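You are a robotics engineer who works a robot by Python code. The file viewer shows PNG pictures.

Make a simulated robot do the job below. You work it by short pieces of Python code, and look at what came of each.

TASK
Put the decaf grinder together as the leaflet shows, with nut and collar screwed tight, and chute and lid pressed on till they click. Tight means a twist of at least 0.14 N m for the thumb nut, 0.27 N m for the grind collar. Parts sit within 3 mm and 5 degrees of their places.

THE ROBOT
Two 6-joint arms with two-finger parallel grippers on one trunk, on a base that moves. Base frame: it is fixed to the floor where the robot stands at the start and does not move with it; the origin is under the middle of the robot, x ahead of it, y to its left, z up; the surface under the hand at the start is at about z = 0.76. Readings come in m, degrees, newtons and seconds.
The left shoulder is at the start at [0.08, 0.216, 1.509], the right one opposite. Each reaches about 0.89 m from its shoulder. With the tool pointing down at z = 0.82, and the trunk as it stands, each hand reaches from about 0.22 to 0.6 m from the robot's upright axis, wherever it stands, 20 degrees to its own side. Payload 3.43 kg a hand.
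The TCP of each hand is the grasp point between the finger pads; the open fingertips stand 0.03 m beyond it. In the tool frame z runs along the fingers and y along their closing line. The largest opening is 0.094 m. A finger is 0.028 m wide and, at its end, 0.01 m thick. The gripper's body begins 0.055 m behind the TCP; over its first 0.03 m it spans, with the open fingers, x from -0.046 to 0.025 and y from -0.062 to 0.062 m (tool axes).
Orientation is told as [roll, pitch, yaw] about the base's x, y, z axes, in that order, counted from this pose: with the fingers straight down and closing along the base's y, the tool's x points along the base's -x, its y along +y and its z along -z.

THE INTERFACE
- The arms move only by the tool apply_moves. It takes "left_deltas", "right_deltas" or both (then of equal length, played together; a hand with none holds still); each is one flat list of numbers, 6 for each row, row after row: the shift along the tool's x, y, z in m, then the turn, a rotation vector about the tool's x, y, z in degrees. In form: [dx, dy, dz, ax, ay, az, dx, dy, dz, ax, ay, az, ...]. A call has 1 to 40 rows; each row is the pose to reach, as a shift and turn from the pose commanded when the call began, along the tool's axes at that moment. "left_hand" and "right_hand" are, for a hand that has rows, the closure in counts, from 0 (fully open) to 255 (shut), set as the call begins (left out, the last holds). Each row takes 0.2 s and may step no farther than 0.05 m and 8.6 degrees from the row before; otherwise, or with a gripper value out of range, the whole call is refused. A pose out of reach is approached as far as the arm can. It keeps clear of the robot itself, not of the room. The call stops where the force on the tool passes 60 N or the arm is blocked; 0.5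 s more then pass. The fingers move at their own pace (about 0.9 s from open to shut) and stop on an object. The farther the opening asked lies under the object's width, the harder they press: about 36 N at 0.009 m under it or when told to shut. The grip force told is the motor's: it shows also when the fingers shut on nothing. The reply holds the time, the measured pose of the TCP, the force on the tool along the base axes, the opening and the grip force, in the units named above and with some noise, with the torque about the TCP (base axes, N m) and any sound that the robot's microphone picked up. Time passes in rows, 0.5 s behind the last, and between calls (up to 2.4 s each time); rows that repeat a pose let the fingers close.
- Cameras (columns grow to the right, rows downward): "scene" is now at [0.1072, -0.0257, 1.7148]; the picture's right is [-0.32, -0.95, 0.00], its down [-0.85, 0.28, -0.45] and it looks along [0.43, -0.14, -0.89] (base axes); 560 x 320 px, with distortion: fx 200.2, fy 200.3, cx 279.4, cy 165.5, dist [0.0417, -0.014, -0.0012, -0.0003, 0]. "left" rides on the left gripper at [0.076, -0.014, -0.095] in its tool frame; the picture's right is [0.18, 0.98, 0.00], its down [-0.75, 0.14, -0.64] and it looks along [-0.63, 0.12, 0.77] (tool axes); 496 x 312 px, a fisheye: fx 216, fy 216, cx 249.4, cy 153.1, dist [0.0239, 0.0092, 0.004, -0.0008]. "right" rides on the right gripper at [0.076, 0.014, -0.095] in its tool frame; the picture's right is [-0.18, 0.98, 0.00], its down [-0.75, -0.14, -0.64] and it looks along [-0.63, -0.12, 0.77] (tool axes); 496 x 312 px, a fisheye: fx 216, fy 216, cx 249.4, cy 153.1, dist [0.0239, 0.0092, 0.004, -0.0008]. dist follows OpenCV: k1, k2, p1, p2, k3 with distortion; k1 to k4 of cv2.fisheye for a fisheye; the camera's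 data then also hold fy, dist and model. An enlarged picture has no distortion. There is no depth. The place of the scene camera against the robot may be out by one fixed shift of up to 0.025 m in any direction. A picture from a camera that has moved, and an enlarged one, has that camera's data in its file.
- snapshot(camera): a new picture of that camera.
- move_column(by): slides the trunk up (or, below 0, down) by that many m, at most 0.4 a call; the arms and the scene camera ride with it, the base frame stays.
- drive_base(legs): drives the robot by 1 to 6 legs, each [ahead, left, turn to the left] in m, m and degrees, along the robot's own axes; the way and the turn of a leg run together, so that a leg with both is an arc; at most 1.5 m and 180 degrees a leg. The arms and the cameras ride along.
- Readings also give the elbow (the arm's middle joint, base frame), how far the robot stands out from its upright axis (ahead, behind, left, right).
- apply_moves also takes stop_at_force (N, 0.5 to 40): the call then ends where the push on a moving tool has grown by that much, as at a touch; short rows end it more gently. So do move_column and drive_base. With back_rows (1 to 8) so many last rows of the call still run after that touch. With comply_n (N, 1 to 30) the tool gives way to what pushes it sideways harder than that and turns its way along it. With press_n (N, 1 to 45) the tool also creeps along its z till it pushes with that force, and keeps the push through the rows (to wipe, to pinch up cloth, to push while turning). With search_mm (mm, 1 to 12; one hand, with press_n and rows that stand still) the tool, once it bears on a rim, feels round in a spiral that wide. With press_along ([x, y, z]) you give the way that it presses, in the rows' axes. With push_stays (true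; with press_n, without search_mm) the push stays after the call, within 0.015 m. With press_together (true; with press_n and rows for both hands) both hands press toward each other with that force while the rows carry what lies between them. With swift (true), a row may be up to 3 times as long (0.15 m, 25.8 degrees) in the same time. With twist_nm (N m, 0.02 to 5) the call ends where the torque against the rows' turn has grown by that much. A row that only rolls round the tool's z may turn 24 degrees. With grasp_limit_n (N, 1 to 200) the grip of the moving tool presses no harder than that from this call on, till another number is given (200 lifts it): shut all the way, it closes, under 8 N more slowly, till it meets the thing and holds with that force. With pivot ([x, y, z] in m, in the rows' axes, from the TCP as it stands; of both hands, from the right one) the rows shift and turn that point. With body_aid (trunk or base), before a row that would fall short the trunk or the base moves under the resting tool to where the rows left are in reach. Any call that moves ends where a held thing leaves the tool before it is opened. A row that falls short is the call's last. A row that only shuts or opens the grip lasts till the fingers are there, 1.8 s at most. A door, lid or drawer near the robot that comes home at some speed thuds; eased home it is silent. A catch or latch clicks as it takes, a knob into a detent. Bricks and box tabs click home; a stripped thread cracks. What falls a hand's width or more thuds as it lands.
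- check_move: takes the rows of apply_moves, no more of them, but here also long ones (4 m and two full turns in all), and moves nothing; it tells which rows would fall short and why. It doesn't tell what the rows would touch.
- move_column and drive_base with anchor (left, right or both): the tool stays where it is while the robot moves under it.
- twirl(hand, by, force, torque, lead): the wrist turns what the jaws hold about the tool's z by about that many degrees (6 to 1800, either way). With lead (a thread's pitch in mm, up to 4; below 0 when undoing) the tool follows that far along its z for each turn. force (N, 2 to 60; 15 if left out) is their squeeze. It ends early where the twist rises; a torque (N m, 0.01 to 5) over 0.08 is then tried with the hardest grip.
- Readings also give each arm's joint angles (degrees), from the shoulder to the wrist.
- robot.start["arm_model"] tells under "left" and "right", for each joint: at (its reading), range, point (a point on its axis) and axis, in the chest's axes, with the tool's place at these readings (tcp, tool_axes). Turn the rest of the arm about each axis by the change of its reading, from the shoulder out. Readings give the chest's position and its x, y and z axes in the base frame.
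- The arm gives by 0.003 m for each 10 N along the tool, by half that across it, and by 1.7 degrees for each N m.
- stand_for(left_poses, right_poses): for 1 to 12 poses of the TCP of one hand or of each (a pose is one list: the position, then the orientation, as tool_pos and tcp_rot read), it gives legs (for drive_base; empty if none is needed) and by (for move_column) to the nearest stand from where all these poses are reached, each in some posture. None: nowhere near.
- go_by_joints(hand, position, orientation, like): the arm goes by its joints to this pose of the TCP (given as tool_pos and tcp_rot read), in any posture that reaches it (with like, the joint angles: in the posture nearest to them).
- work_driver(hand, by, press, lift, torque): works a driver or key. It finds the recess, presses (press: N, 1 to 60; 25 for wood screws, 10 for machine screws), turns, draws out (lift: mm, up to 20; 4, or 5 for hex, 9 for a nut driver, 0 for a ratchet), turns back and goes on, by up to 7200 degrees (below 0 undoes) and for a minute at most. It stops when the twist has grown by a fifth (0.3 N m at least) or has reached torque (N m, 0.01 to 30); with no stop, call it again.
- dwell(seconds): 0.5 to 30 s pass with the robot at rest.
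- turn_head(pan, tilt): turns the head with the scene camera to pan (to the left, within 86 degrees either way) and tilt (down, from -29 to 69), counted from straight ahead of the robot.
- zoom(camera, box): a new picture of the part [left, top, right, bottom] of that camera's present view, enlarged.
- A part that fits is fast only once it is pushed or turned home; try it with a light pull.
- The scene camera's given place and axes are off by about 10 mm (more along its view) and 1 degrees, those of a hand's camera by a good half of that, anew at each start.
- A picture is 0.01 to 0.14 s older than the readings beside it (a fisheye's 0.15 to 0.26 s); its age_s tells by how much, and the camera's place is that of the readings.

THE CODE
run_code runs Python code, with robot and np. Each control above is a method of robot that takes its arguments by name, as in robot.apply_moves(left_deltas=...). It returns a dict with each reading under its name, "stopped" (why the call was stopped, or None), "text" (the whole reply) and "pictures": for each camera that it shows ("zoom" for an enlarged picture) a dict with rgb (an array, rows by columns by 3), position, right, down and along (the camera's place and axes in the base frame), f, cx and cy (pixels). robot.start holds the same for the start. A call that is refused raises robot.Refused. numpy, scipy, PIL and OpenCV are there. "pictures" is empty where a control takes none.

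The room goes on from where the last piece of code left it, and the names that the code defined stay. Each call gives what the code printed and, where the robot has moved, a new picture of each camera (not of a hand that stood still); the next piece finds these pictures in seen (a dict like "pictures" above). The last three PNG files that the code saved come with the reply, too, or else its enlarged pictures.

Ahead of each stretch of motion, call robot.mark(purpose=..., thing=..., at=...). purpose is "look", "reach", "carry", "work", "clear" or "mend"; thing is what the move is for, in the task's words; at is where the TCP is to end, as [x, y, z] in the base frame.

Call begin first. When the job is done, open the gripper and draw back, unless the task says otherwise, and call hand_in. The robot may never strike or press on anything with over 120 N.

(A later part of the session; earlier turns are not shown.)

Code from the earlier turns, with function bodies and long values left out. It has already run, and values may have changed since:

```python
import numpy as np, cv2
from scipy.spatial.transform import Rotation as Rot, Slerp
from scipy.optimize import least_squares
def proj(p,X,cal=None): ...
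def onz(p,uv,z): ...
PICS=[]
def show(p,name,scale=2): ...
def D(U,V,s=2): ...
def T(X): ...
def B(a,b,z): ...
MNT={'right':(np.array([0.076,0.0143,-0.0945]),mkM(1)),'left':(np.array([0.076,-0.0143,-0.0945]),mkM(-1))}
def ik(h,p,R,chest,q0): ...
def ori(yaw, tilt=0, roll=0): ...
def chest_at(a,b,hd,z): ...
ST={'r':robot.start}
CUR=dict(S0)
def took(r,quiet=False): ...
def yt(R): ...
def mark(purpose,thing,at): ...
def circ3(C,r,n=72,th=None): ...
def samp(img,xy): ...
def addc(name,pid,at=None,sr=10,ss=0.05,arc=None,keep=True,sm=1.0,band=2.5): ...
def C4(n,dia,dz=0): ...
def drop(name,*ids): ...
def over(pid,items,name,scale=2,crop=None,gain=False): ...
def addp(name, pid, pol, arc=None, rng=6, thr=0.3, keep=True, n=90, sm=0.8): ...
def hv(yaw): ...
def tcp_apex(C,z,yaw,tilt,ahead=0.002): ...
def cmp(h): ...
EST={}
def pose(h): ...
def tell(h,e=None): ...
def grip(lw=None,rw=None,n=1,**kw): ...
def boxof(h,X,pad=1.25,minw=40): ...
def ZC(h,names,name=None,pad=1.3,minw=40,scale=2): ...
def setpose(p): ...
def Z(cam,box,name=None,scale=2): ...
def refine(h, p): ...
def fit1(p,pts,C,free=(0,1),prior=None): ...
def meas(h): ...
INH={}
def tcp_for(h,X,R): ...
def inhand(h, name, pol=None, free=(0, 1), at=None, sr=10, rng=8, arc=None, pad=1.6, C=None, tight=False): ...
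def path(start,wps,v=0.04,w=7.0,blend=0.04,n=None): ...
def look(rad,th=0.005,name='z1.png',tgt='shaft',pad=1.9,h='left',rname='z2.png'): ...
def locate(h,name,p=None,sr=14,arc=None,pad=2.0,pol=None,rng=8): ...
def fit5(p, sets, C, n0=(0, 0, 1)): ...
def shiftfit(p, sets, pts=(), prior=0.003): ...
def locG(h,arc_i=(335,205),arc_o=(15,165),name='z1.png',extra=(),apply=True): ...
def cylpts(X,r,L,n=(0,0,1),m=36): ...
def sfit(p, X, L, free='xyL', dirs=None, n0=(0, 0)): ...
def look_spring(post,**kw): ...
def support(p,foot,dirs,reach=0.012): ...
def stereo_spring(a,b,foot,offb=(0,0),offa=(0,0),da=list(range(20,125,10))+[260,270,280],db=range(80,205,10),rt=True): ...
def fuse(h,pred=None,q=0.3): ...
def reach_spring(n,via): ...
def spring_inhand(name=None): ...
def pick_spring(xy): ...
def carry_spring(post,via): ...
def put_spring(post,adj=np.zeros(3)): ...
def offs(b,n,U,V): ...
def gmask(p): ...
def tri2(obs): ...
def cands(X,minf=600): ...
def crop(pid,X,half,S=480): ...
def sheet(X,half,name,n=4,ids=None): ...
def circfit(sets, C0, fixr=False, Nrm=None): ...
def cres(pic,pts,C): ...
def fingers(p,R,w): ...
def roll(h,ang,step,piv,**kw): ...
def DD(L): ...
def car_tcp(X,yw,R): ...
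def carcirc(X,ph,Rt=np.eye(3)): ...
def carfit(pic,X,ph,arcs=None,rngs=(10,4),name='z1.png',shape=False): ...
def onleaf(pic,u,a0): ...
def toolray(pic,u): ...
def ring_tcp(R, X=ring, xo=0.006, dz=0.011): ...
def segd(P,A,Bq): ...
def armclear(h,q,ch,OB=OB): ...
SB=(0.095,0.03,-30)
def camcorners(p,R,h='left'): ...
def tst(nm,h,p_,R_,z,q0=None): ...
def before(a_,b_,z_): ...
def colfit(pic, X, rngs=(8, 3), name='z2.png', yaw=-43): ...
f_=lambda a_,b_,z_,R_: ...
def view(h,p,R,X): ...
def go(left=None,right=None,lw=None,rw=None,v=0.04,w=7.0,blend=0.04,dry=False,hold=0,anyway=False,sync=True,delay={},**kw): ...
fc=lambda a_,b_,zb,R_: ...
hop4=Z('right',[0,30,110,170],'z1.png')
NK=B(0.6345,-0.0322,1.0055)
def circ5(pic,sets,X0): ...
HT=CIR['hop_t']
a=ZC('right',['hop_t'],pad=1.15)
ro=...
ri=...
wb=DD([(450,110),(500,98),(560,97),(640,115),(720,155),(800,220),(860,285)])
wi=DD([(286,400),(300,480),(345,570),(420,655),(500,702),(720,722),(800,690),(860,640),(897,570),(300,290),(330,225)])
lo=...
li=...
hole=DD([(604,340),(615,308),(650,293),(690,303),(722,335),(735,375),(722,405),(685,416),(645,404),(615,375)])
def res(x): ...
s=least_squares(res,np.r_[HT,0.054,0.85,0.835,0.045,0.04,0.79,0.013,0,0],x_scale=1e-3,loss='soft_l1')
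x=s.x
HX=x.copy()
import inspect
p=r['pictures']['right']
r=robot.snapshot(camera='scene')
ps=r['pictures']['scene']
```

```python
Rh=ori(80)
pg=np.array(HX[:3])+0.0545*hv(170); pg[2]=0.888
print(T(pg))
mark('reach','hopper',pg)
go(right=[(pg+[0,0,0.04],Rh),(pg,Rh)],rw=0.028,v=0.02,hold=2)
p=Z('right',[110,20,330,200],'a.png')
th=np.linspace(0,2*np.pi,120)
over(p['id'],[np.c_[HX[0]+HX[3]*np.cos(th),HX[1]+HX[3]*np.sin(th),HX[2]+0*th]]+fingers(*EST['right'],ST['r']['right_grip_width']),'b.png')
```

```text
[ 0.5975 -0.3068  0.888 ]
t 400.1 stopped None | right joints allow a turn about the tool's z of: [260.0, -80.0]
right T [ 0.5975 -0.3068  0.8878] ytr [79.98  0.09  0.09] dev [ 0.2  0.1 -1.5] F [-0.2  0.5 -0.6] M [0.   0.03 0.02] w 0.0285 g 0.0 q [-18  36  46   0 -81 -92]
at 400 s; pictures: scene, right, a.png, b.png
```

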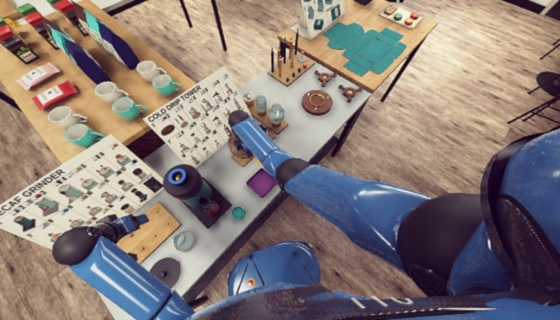

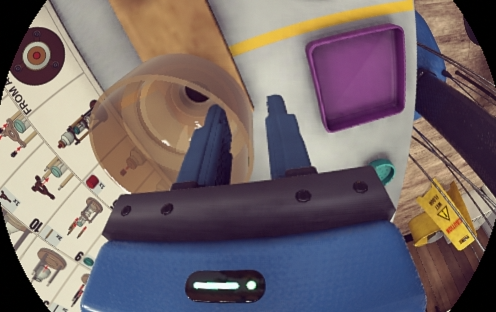

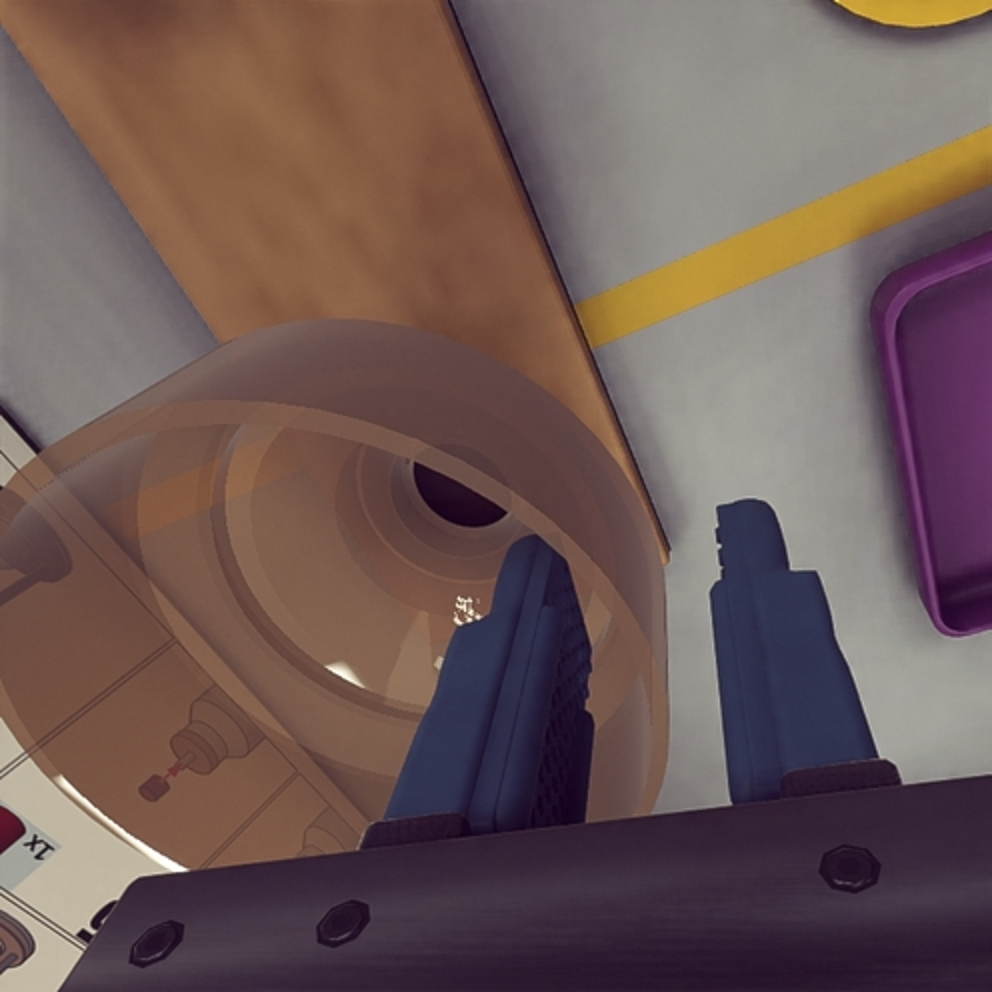

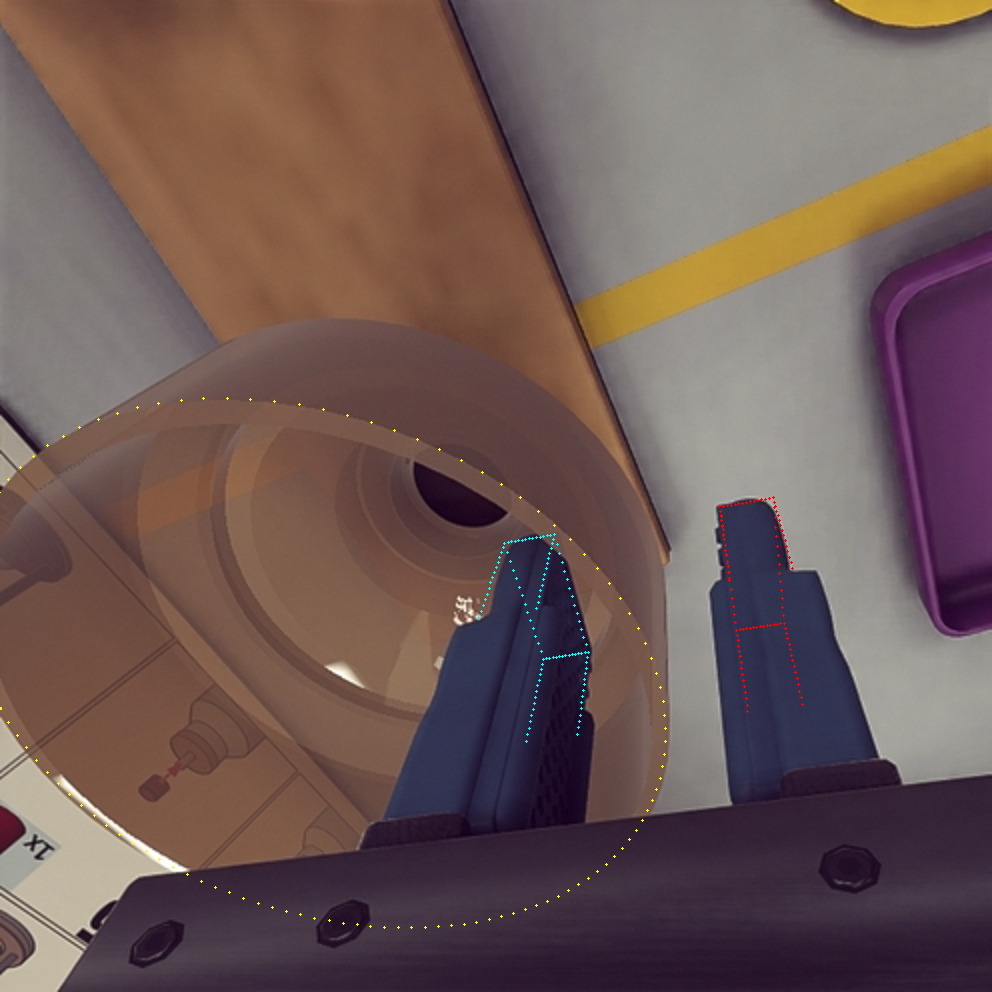

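```python
pH0=p
grip(rw=0.0,n=2,grasp_limit_n=34)
print(ST['r']['text'])
p=Z('right',[80,30,280,210],'a.png')
over(p['id'],[np.c_[HX[0]+HX[3]*np.cos(th),HX[1]+HX[3]*np.sin(th),HX[2]+0*th],np.c_[HX[0]+HX[10]*np.cos(th),HX[1]+HX[10]*np.sin(th),HX[9]+0*th]],'b.png')
```

```text
t 401.1 stopped None | right joints allow a turn about the tool's z of: [260.0, -80.0]
right T [ 0.5975 -0.3068  0.8877] ytr [79.98  0.14  0.12] dev [ 0.6  0.1 -1.4] F [ 1.   0.3 -0.2] M [ 0.03 -0.02  0.05] w 0.0061 g 35.8 q [-18  36  45   0 -81 -92]
t: 401.1
left_tool_pos: [0.6226, 0.024, 1.0072]
left_tcp_rot: [-0.4, -22.9, -28.2]
left_contact_force: [0.0, -0.1, -0.3]
left_mean force: [0.03, 0.07, 0.16]
left_ft_torque: [-0.02, 0.0, -0.01]
left_grip_width: 0.0657
left_gripper_force: 0.0
left_joint angles: [31.6, -13.3, 0.0, 129.9, 7.1, -94.5, -15.3]
left_elbow: [0.2576, 0.1206, 1.0857]
right_tool_pos: [0.5119, -0.4367, 0.8856]
right_tcp_rot: [0.2, -0.1, 66.7]
right_contact_force: [1.0, 0.1, -0.2]
right_mean force: [0.09, -0.02, 0.24]
right_ft_torque: [0.02, -0.03, 0.05]
right_grip_width: 0.0061
right_gripper_force: 35.8
right_joint angles: [-17.8, 35.7, 0.0, 45.4, 0.1, -81.3, -91.6]
right_elbow: [0.231, -0.3085, 1.1778]
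right joints allow a turn about the tool's z of: [260.0, -80.0]
trunk travel left (down, up): [-0.781, 0.059]
robot x, y, heading: [0.101, 0.0037, -42.5]
stands out: [0.657, 0.404, 0.417, 0.379]
chest position: [0.1003, 0.0071, 1.4492]
chest axes: [[0.7364, -0.6766, -0.0002], [0.6766, 0.7364, -0.0001], [0.0002, -0.0001, 1.0]]
head pan, tilt: [-18.5, 63.2]
at 401 s; pictures: scene, right, a.png, b.png
```

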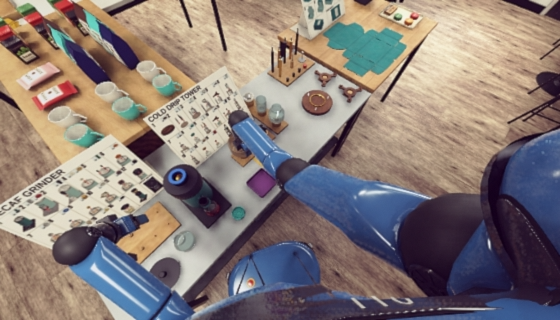

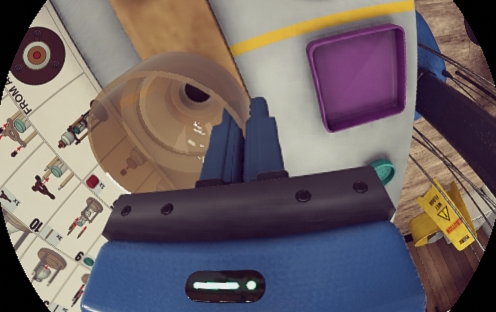

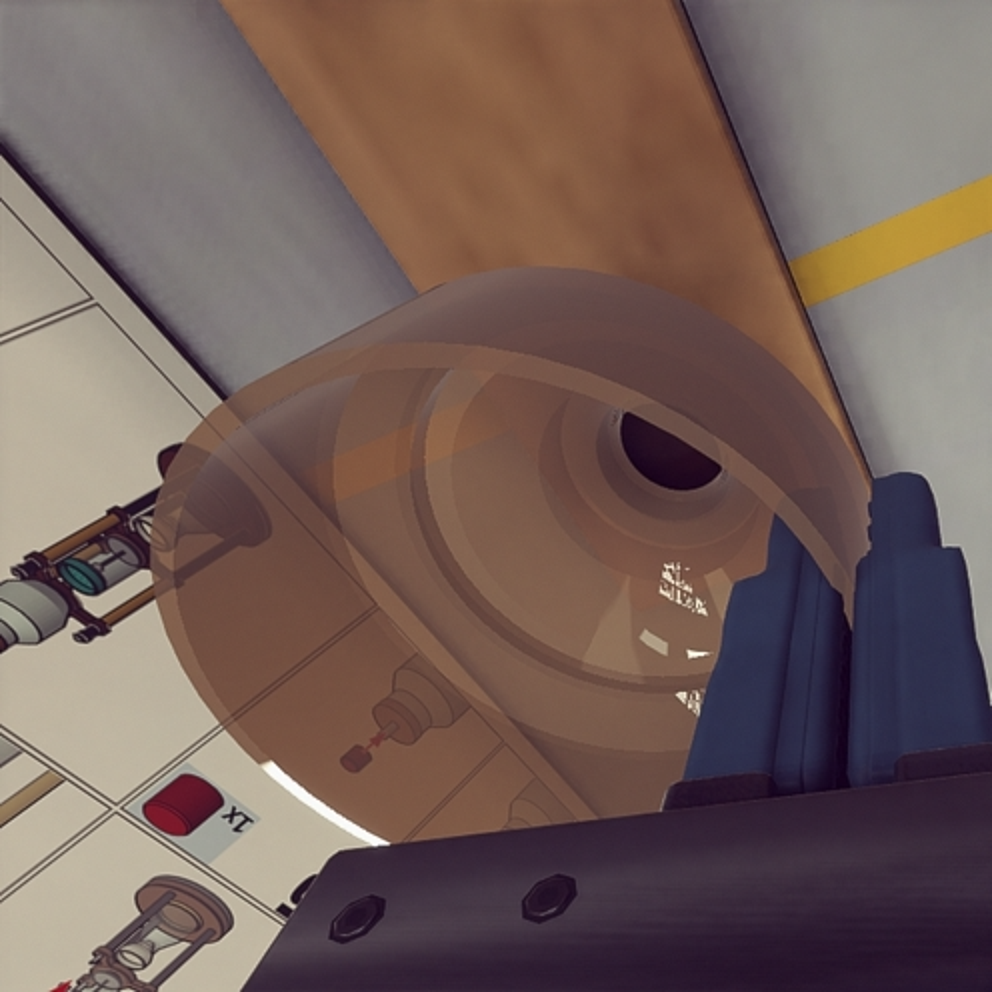

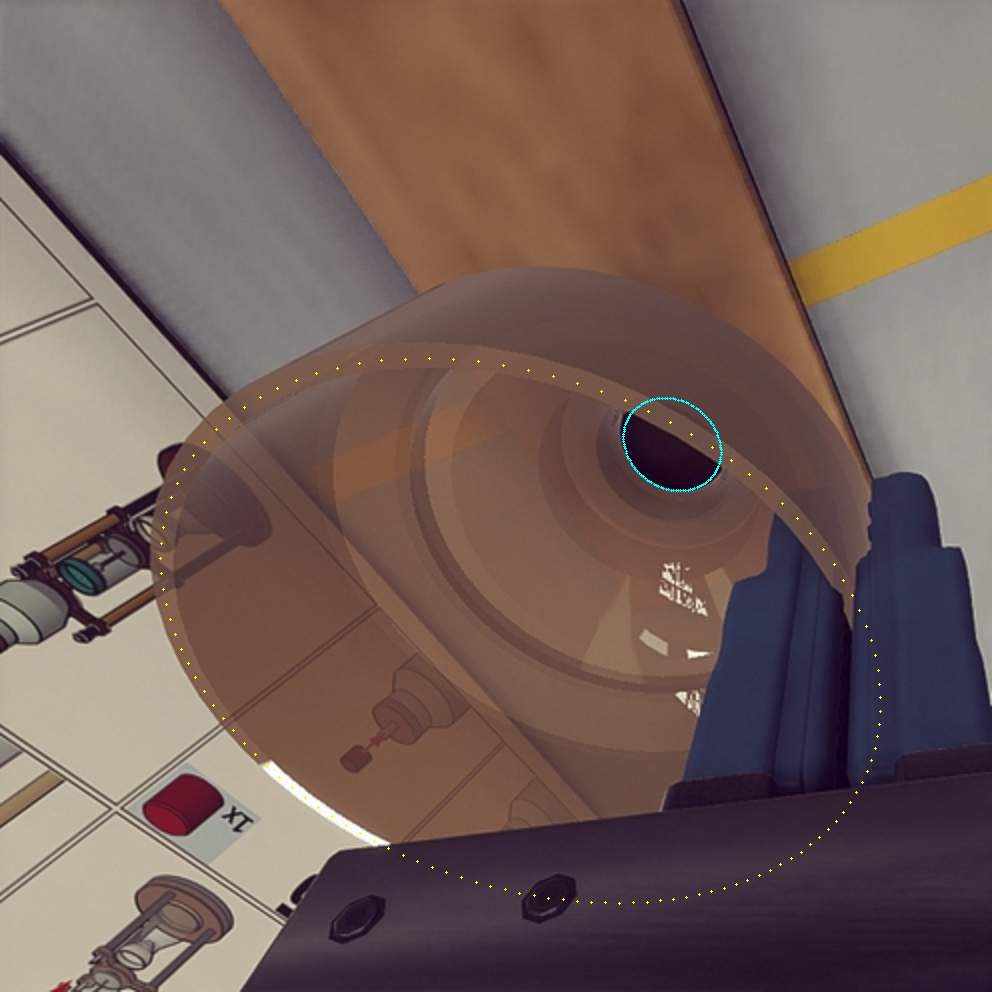

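```python
print(SB)
AX=np.array(NK).copy()
q0r=np.array(ST['r']['right_joint angles']); q0l=np.array(ST['r']['left_joint angles'])
for zt in (1.45,1.505):
    for yaw in (80,60,40,20,10):
        for z in (1.10,1.15):
            p_=AX+0.0545*hv(yaw+90); p_[2]=z
            tst(f'hop yaw{yaw} z{z}','right',p_,ori(yaw),zt,q0r)
for tl in (0,8,12,16):
    for yaw in (-20,0):
        tst(f'guard pick t{tl} y{yaw}','right',B(0.491,-0.405,0.81),ori(yaw,tl),1.505,q0r)
    p_=AX.copy(); p_[2]=1.20
    tst(f'guard hover t{tl}','right',p_,ori(15,tl),1.505,q0r)
for tl in (20,25,30,35):
    tst(f'lid pick t{tl}','left',B(0.490,0.252,0.80),ori(0,tl),1.505,q0l)
    p_=AX.copy(); p_[2]=1.18
    tst(f'lid hover t{tl}','left',p_,ori(-30,tl),1.505,q0l)
print([(j['range']) for j in robot.start['arm_model']['left']['joints']] if 'joints' in robot.start['arm_model']['left'] else robot.start['arm_model']['left'].keys())
```

```text
(0.095, 0.03, -30)
hop yaw80 z1.1 1.45 10.8 [ -48.   38.   80.    0. -115.  -62.] elbow [ 0.2939 -0.1178  1.1856]
hop yaw80 z1.15 1.45 36.1 [ -48.   38.   86.    0. -115.  -62.] elbow [ 0.297  -0.1168  1.1888]
hop yaw60 z1.1 1.45 4.5 [ -50.   40.   76.    0. -115.  -40.] elbow [ 0.3026 -0.1077  1.197 ]
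hop yaw60 z1.15 1.45 30.2 [ -50.   41.   81.    0. -115.  -40.] elbow [ 0.307  -0.1061  1.202 ]
hop yaw40 z1.1 1.45 0.0 [ -51.   43.   70.    0. -114.  -19.] elbow [ 0.3136 -0.0989  1.2116]
hop yaw40 z1.15 1.45 20.8 [ -51.   45.   74.    0. -115.  -19.] elbow [ 0.3214 -0.096   1.2215]
hop yaw20 z1.1 1.45 0.0 [ -51.   47.   64.    0. -110.    1.] elbow [ 0.3261 -0.0926  1.2287]
hop yaw20 z1.15 1.45 8.2 [ -51.   50.   67.    0. -115.    1.] elbow [ 0.3361 -0.0888  1.2434]
hop yaw10 z1.1 1.45 0.0 [ -51.   49.   60.    0. -109.   11.] elbow [ 0.333  -0.0905  1.2385]
hop yaw10 z1.15 1.45 1.2 [ -51.   51.   64.    0. -115.   11.] elbow [ 0.3422 -0.087   1.253 ]
hop yaw80 z1.1 1.505 0.0 [ -48.   36.   74.    0. -110.  -62.] elbow [ 0.2853 -0.1207  1.2323]
hop yaw80 z1.15 1.505 8.1 [ -48.   38.   79.    0. -115.  -62.] elbow [ 0.2936 -0.1179  1.2403]
hop yaw60 z1.1 1.505 0.0 [ -50.   38.   70.    0. -108.  -40.] elbow [ 0.2926 -0.1113  1.2414]
hop yaw60 z1.15 1.505 1.8 [ -50.   40.   75.    0. -115.  -40.] elbow [ 0.3021 -0.1079  1.2515]
hop yaw40 z1.1 1.505 0.0 [ -51.   41.   65.    0. -106.  -19.] elbow [ 0.3042 -0.1025  1.2554]
hop yaw40 z1.15 1.505 0.0 [ -51.   43.   70.    0. -113.  -19.] elbow [ 0.3125 -0.0993  1.2653]
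hop yaw20 z1.1 1.505 0.0 [ -51.   45.   57.    0. -102.    1.] elbow [ 0.3189 -0.0954  1.274 ]
hop yaw20 z1.15 1.505 0.0 [ -51.   46.   63.    0. -110.    1.] elbow [ 0.3253 -0.0929  1.2825]
hop yaw10 z1.1 1.505 0.0 [ -51.   47.   53.    0. -100.   11.] elbow [ 0.3271 -0.0928  1.2848]
hop yaw10 z1.15 1.505 0.0 [ -51.   48.   60.    0. -108.   11.] elbow [ 0.3323 -0.0908  1.2924]
guard pick t0 y-20 1.505 2.8 [ -4.  39.  12.   0. -50.  -6.] elbow [ 0.2861 -0.3067  1.2449]
guard pick t0 y0 1.505 2.7 [ -4.  39.  12.   0. -50. -26.] elbow [ 0.2861 -0.3067  1.2449]
guard hover t0 1.505 4.6 [ -46.   50.   66.    0. -115.    1.] elbow [ 0.3446 -0.1146  1.2982]
guard pick t8 y-20 1.505 0.0 [ -4.  26.  36.   1. -54.  -7.] elbow [ 0.2278 -0.2801  1.1949]
guard pick t8 y0 1.505 0.0 [ -3.  27.  35.   4. -54. -30.] elbow [ 0.2305 -0.286   1.198 ]
guard hover t8 1.505 0.0 [ -46.   45.   76.   -0. -113.    1.] elbow [ 0.3261 -0.1197  1.2729]
guard pick t12 y-20 1.505 0.0 [ -4.  22.  42.   2. -52.  -7.] elbow [ 0.2096 -0.2719  1.1835]
guard pick t12 y0 1.505 0.0 [ -2.  23.  40.   7. -53. -32.] elbow [ 0.213  -0.2799  1.1871]
guard hover t12 1.505 0.0 [ -46.   42.   80.   -0. -110.    1.] elbow [ 0.3165 -0.1223  1.2614]
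guard pick t16 y-20 1.505 0.0 [ -4.  19.  46.   2. -49.  -8.] elbow [ 0.1941 -0.2649  1.175 ]
guard pick t16 y0 1.505 0.0 [ -1.  21.  43.  10. -50. -34.] elbow [ 0.1985 -0.2749  1.1791]
guard hover t16 1.505 0.0 [ -46.   40.   84.   -0. -108.    1.] elbow [ 0.3067 -0.125   1.2506]
lid pick t20 1.505 0.0 [ 57. -23.  89.  12. -48. -34.] elbow [0.1756 0.1279 1.1573]
lid hover t20 1.505 9.3 [   0.   10.  128.    0. -115.   -0.] elbow [0.3582 0.1271 1.1548]
lid pick t25 1.505 0.0 [ 60. -24.  88.  18. -43. -41.] elbow [0.1707 0.1189 1.1601]
lid hover t25 1.505 0.0 [   0.    9.  129.    0. -113.   -0.] elbow [0.3527 0.1303 1.1531]
lid pick t30 1.505 0.0 [ 63. -26.  87.  26. -38. -50.] elbow [0.1688 0.1097 1.1623]
lid hover t30 1.505 0.0 [   0.    6.  132.    0. -107.   -0.] elbow [0.3361 0.1398 1.1486]
lid pick t35 1.505 0.0 [ 67. -26.  85.  37. -35. -63.] elbow [0.1701 0.1006 1.1638]
lid hover t35 1.505 0.0 [   0.    3.  133.    0. -101.   -0.] elbow [0.3187 0.1499 1.145 ]
dict_keys(['at', 'range', 'point', 'axis', 'slides', 'tcp', 'tool_axes'])
at 401 s; pictures: none, as the robot has not moved
```

```python
pL,RL=EST['left']
for dz in (0,0.055):
    print(dz, view('left',pL+[0,0,dz],RL,[AX+[0,0,0.006],AX+[0,0,0.03],AX+[0,0,0.105]]).round(), T(pL+[0,0,dz]+RL@MNT['left'][0]))
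```

```text
0 [[ 65. 164.]
 [ 58. 186.]
 [ 39. 257.]] [0.4927 0.1792 1.067 ]
0.055 [[ 84. 121.]
 [ 76. 139.]
 [ 52. 204.]] [0.4927 0.1792 1.122 ]
at 401 s; pictures: none, as the robot has not moved
```

```python
mark('carry','hopper',EST['right'][0]+[0,0,0.055])
r=took(robot.move_column(by=0.055)); fuse('left'); fuse('right'); tell('left'); tell('right')
print(r['chest position'], r['right_mean force'] if 'right_mean force' in r else '')
p=Z('right',[80,30,280,210],'a.png'); pH1=p
r=robot.zoom(camera='scene',box=[205,110,285,180]); show(r['pictures']['zoom'],'b.png')
```

```text
t 402.4 stopped None | 
left T [0.5992 0.1655 1.0633] ytr [-15.06  22.95  -0.35] dev None F [-0.2  0.3  0.1] M [0.01 0.   0.01] w 0.0657 g 0.1 q [ 32 -13 130   7 -94 -15]
right T [ 0.5972 -0.3069  0.9415] ytr [79.99 -0.13  0.1 ] dev None F [ 1.   0.  -1.1] M [-0.    0.05  0.02] w 0.006 g 36.9 q [-18  35  46   0 -81 -91]
[0.0996, 0.0073, 1.5058]
at 402 s; pictures: scene, right, left, a.png, b.png
```

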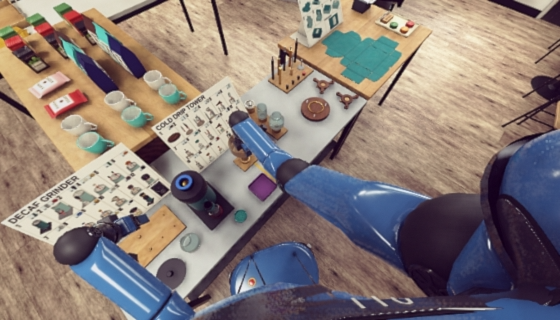

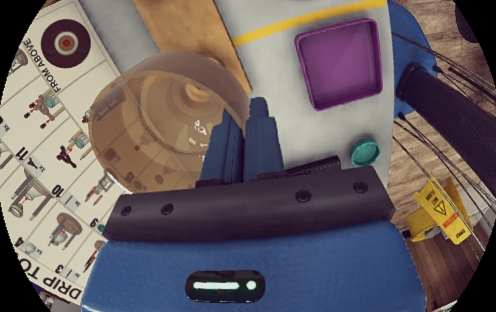

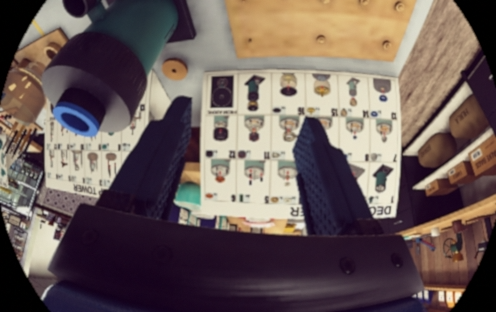

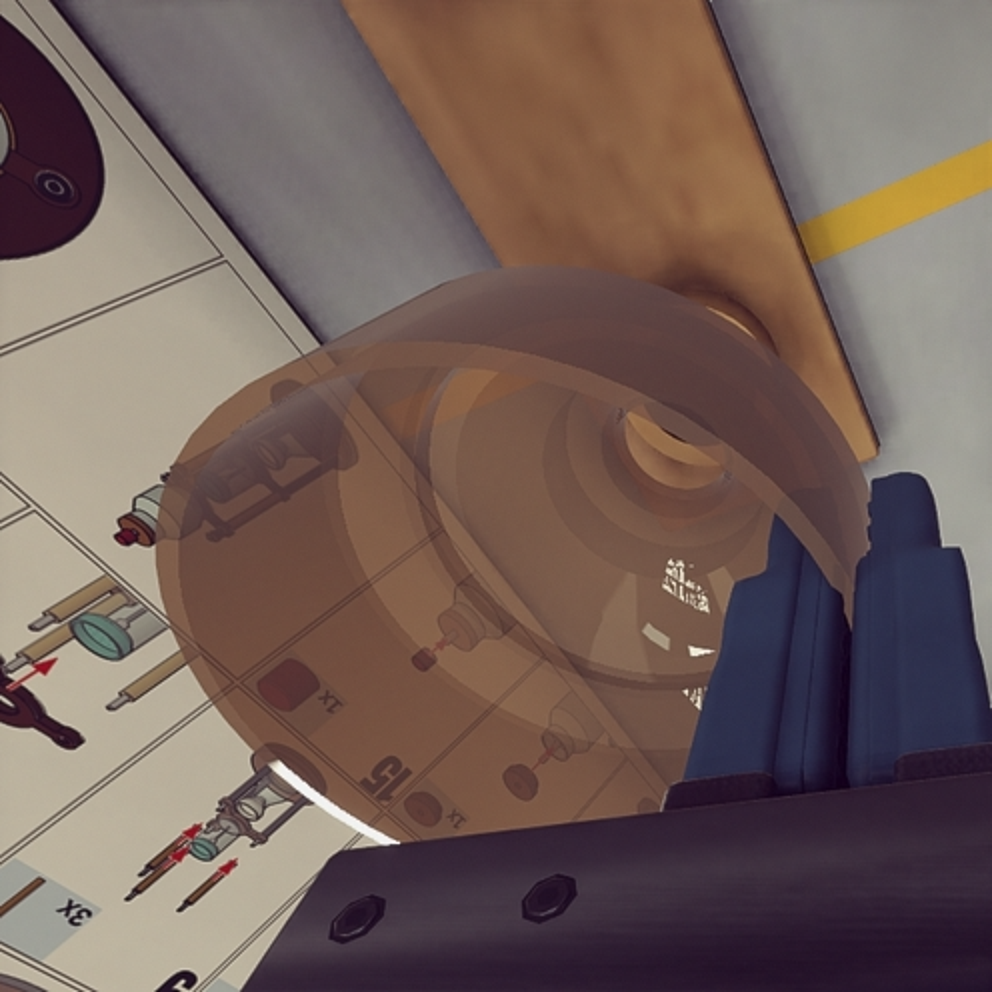

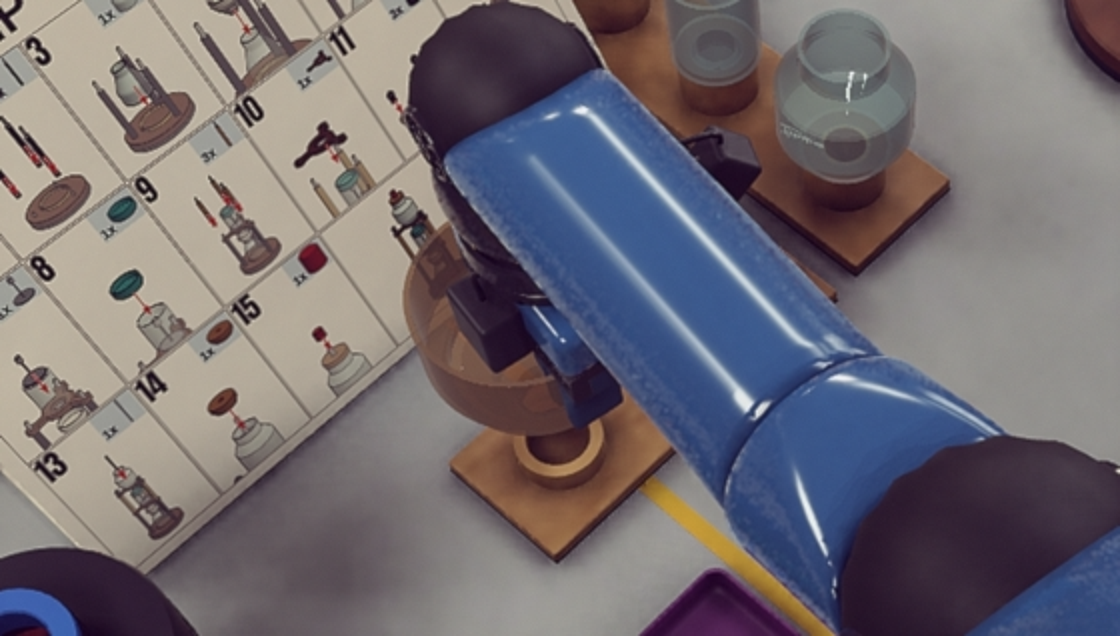

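```python
pR,RR=EST['right']
c0=np.array(HX[:3])+[0,0,0.0538]
def ring(c,r,dz=0,Rt=np.eye(3),n=120):
    t=np.linspace(0,2*np.pi,n,endpoint=False); return np.array(c)+np.c_[r*np.cos(t),r*np.sin(t),dz+0*t]@Rt.T
p=Z('right',[140,70,240,170],'a.png'); pH2=p
print(pH1['id'],pH2['id'])
over(pH1['id'],[ring(c0,0.0568),ring(c0,0.0539),ring(c0,0.0458,-0.0646),ring(c0,0.0401,-0.0646),ring(c0,0.0133,-0.1085)],'b.png',gain=False)
```

```text
286 287
at 402 s; pictures: a.png, b.png
```

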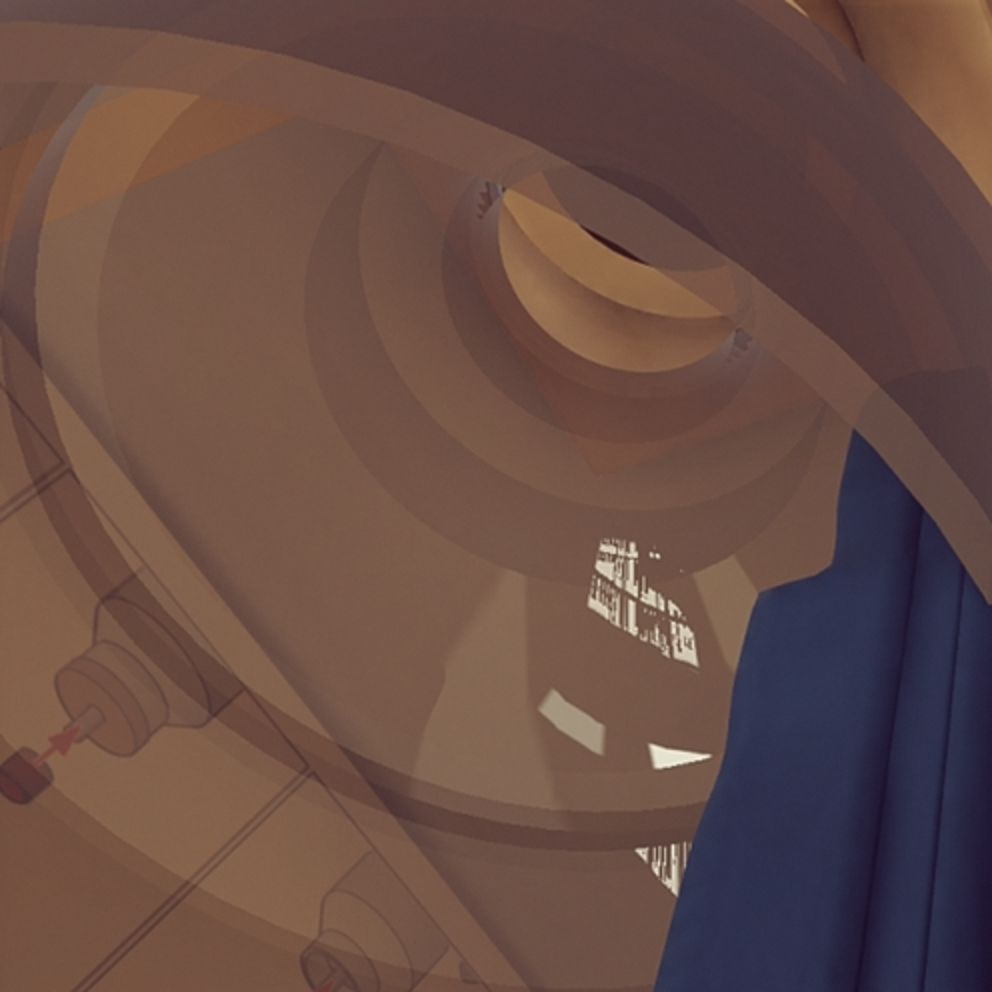

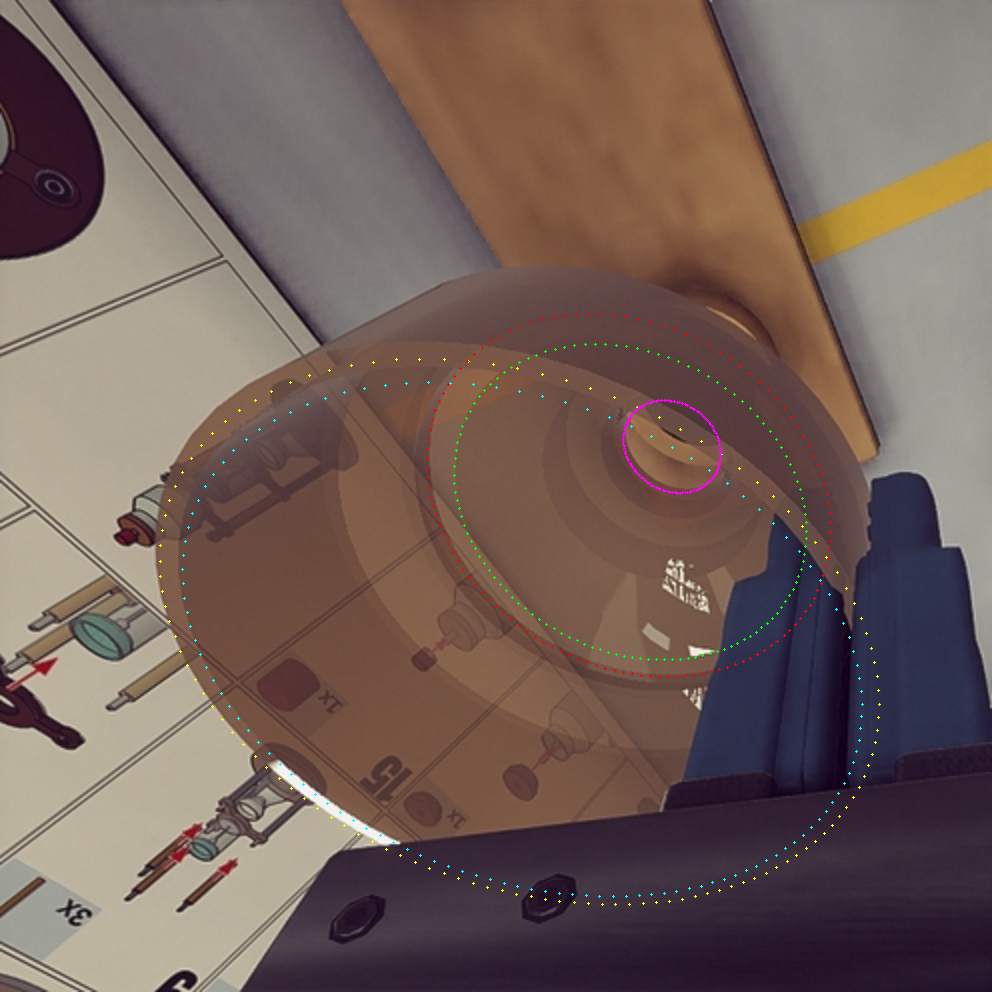

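```python
from scipy.ndimage import map_coordinates, gaussian_filter
def snap(pic,X,rng=5,sm=0.8,thr=1.5):
    uv=proj(pic,X); t=np.roll(uv,-1,0)-np.roll(uv,1,0); t/=np.linalg.norm(t,axis=1)[:,None]; nrm=np.c_[t[:,1],-t[:,0]]
    im=gaussian_filter(pic['rgb'].astype(float),(sm,sm,0)); s=np.arange(-rng,rng+.01,0.25); out=[]; H,W_=im.shape[:2]
    for q,n_ in zip(uv,nrm):
        P=q+s[:,None]*n_
        if P.min()<1 or P[:,0].max()>W_-2 or P[:,1].max()>H-2: out.append([np.nan]*3); continue
        v=np.stack([map_coordinates(im[...,k],[P[:,1],P[:,0]],order=1) for k in range(3)],1); g=np.linalg.norm(np.gradient(v,0.25,axis=0),axis=1); j=g.argmax()
        out.append([*P[j],g[j]] if 0<j<len(s)-1 and g[j]>thr else [np.nan]*3)
    return np.array(out)
ro=DD([(157,560),(163,510),(186,448),(230,400),(290,362),(350,347),(420,341),(500,350),(570,370),(640,400),(700,437),(760,488),(810,542),(180,640),(220,710),(265,763)])
ho=DD([(503,192),(498,225),(505,265),(530,312),(575,350),(620,368),(665,372),(705,360),(730,335)])
z0=np.zeros(3)
x,pts3=circ5(pH1,[(pH1,ro,0.0568,0,z0),(pH2,ho,0.0133,-0.1085,z0)],c0)
for it in range(2):
    Rt=Rot.from_rotvec([x[3],x[4],0]).as_matrix()
    s1=snap(pH1,ring(x[:3],0.0568,0,Rt,180),3); s1=s1[np.isfinite(s1[:,0])]; s1=s1[(s1[:,0]<415)&(s1[:,1]<385)&~((s1[:,0]>335)&(s1[:,1]>290))][:,:2]
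    s2=snap(pH1,ring(x[:3],0.0539,0,Rt,180),3); s2=s2[np.isfinite(s2[:,0])]; s2=s2[(s2[:,0]<400)&(s2[:,1]<300)][:,:2]
    s3=snap(pH2,ring(x[:3],0.0133,-0.1085,Rt,60),4); s3=s3[np.isfinite(s3[:,0])]; s3=s3[s3[:,1]>95+(s3[:,0]-250)*0.6][:,:2]
    x,pts3=circ5(pH1,[(pH1,s1,0.0568,0,z0),(pH1,s2,0.0539,0,z0),(pH2,s3,0.0133,-0.1085,z0)],x[:3])
Rt=Rot.from_rotvec([x[3],x[4],0]).as_matrix()
print('rim in tool',RR.T@(x[:3]-pR),'axis in tool',np.degrees(RR.T@Rt[:,2]),'hole in tool',RR.T@(x[:3]-0.1085*Rt[:,2]-pR))
over(pH1['id'],[ring(x[:3],0.0568,0,Rt),ring(x[:3],0.0539,0,Rt),ring(x[:3],0.0458,-0.0646,Rt),ring(x[:3],0.0401,-0.0646,Rt),ring(x[:3],0.0133,-0.1085,Rt)],'b.png')
xH=x.copy()
```

```text
centre [ 0.6524 -0.3183  0.9452] normal leans (a,b) deg [ 1.14 -0.72] med 1.12
centre [ 0.6499 -0.3182  0.9474] normal leans (a,b) deg [ 0.43 -0.39] med 0.32
centre [ 0.6498 -0.3182  0.9477] normal leans (a,b) deg [ 0.49 -0.48] med 0.27
rim in tool [ 0.002  -0.0537 -0.0062] axis in tool [  0.5182  -0.4612 -57.2916] hole in tool [ 0.0011 -0.0529  0.1022]
at 402 s; pictures: b.png
```

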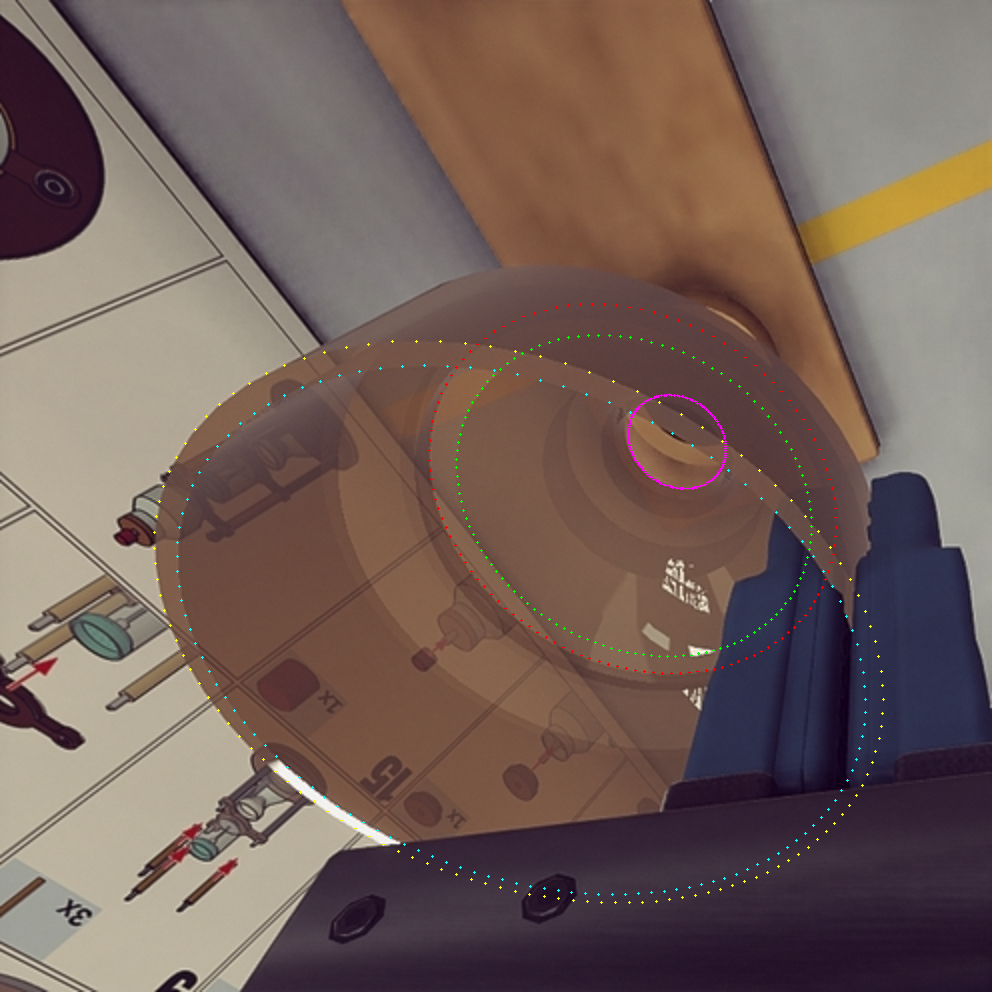

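```python
INH['right']=np.array([0.0011,-0.0533,0.1022])
Rp=ori(30)
ph=tcp_for('right',[AX[0],AX[1],1.041],Rp); print(T(ph))
w=[(B(0.615,-0.255,1.075),ori(68),0.05),(B(0.622,-0.135,1.143),ori(50),0.05),(ph,Rp)]
A=go(right=w,v=0.035,dry=True)
for p_,R_ in A['right']: 
    n_=p_+R_@INH['right']; print(T(n_).round(3), round(np.linalg.norm((n_-AX)[:2]),3))
```

```text
[0.6088 0.0145 1.1432]
right rows 15 ik worst 0.0 qmin [ -50.   34.    0.   49.   -0. -114.  -90.] qmax [-19.  44.   0.  74.  -0. -84.  -9.]
every row is in reach
[ 0.651 -0.313  0.854] 0.281
[ 0.655 -0.303  0.886] 0.272
[ 0.658 -0.293  0.918] 0.262
[ 0.661 -0.281  0.949] 0.25
[ 0.664 -0.263  0.976] 0.232
[ 0.664 -0.239  0.997] 0.209
[ 0.663 -0.212  1.014] 0.182
[ 0.662 -0.184  1.029] 0.155
[ 0.659 -0.154  1.038] 0.124
[ 0.653 -0.123  1.041] 0.093
[ 0.647 -0.091  1.041] 0.06
[ 0.64  -0.059  1.041] 0.027
[ 0.636 -0.04   1.041] 0.007
[ 0.635 -0.033  1.041] 0.001
[ 0.634 -0.032  1.041] 0.0
at 402 s; pictures: scene
```

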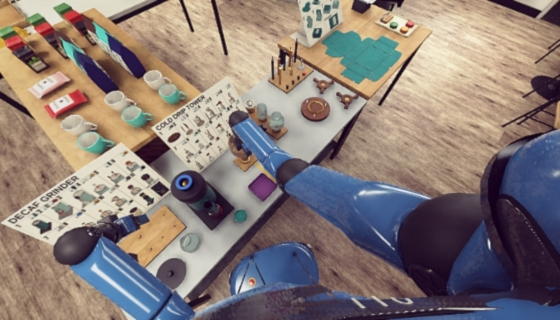

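```python
mark('carry','hopper',ph-[0,0,0.035])
go(right=w,v=0.035,hold=2)
pA=Z('left',[35,95,125,185],'a.png'); pB=Z('right',[150,55,230,135],'b.png')
print(pA['id'],pB['id'])
```

```text
t 406.2 stopped None | right joints allow a turn about the tool's z of: [180.0, -160.0]
Traceback (most recent call last):
  File "code199", line 2, in <module>
    go(right=w,v=0.035,hold=2)
    ~~^^^^^^^^^^^^^^^^^^^^^^^^
  File "code172", line 22, in go
    tell(h,fuse(h,None if (r['stopped'] or 'press_n' in kw or 'comply_n' in kw) else A[h][-1],q=0.02+2*d))
           ~~~~^^^^^^^^^^^^^^^^^^^^^^^^^^^^^^^^^^^^^^^^^^^^^^^^^^^^^^^^^^^^^^^^^^^^^^^^^^^^^^^^^^^^^^^^^^
  File "code82", line 4, in fuse
    p,R=meas(h); HIST.append((h,ST['r']['t'],pred,(p,R),np.array(ST['r'][h+'_tool_pos']),ST['r'][h+'_joint angles'],ST['r']['chest position']))
        ~~~~^^^
  File "code42", line 2, in meas
    def meas(h): return toolof(snap(h))
                               ~~~~^^^
TypeError: snap() missing 1 required positional argument: 'X'
at 406 s; pictures: scene, right
```

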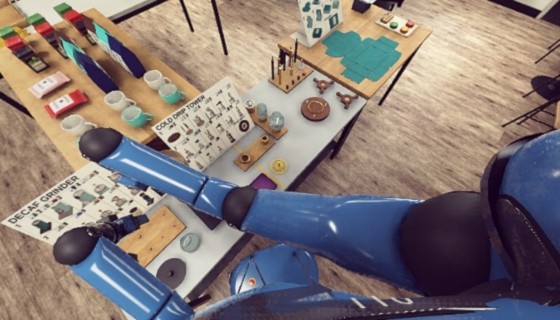

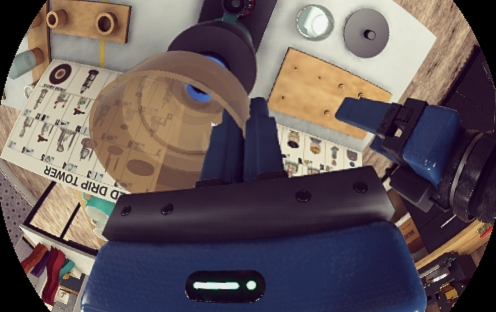

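```python
esnap=snap
def snap(h):
    p=robot.snapshot(camera=h)['pictures'][h]; p['cam']=h; CUR[h]=p; return p
tell('right',fuse('right',(ph,Rp),q=0.7))
pA=Z('left',[35,95,125,185],'a.png'); pB=Z('right',[150,55,230,135],'b.png')
print(pA['id'],pB['id'])
```

```text
right T [0.609  0.0146 1.1438] ytr [29.95  0.03 -0.03] dev [0.5 0.2 1.4] F [ 0.6  0.8 -1.6] M [0.07 0.01 0.03] w 0.006 g 35.9 q [ -50   44   67    0 -111   -9]
288 289
at 406 s; pictures: a.png, b.png
```

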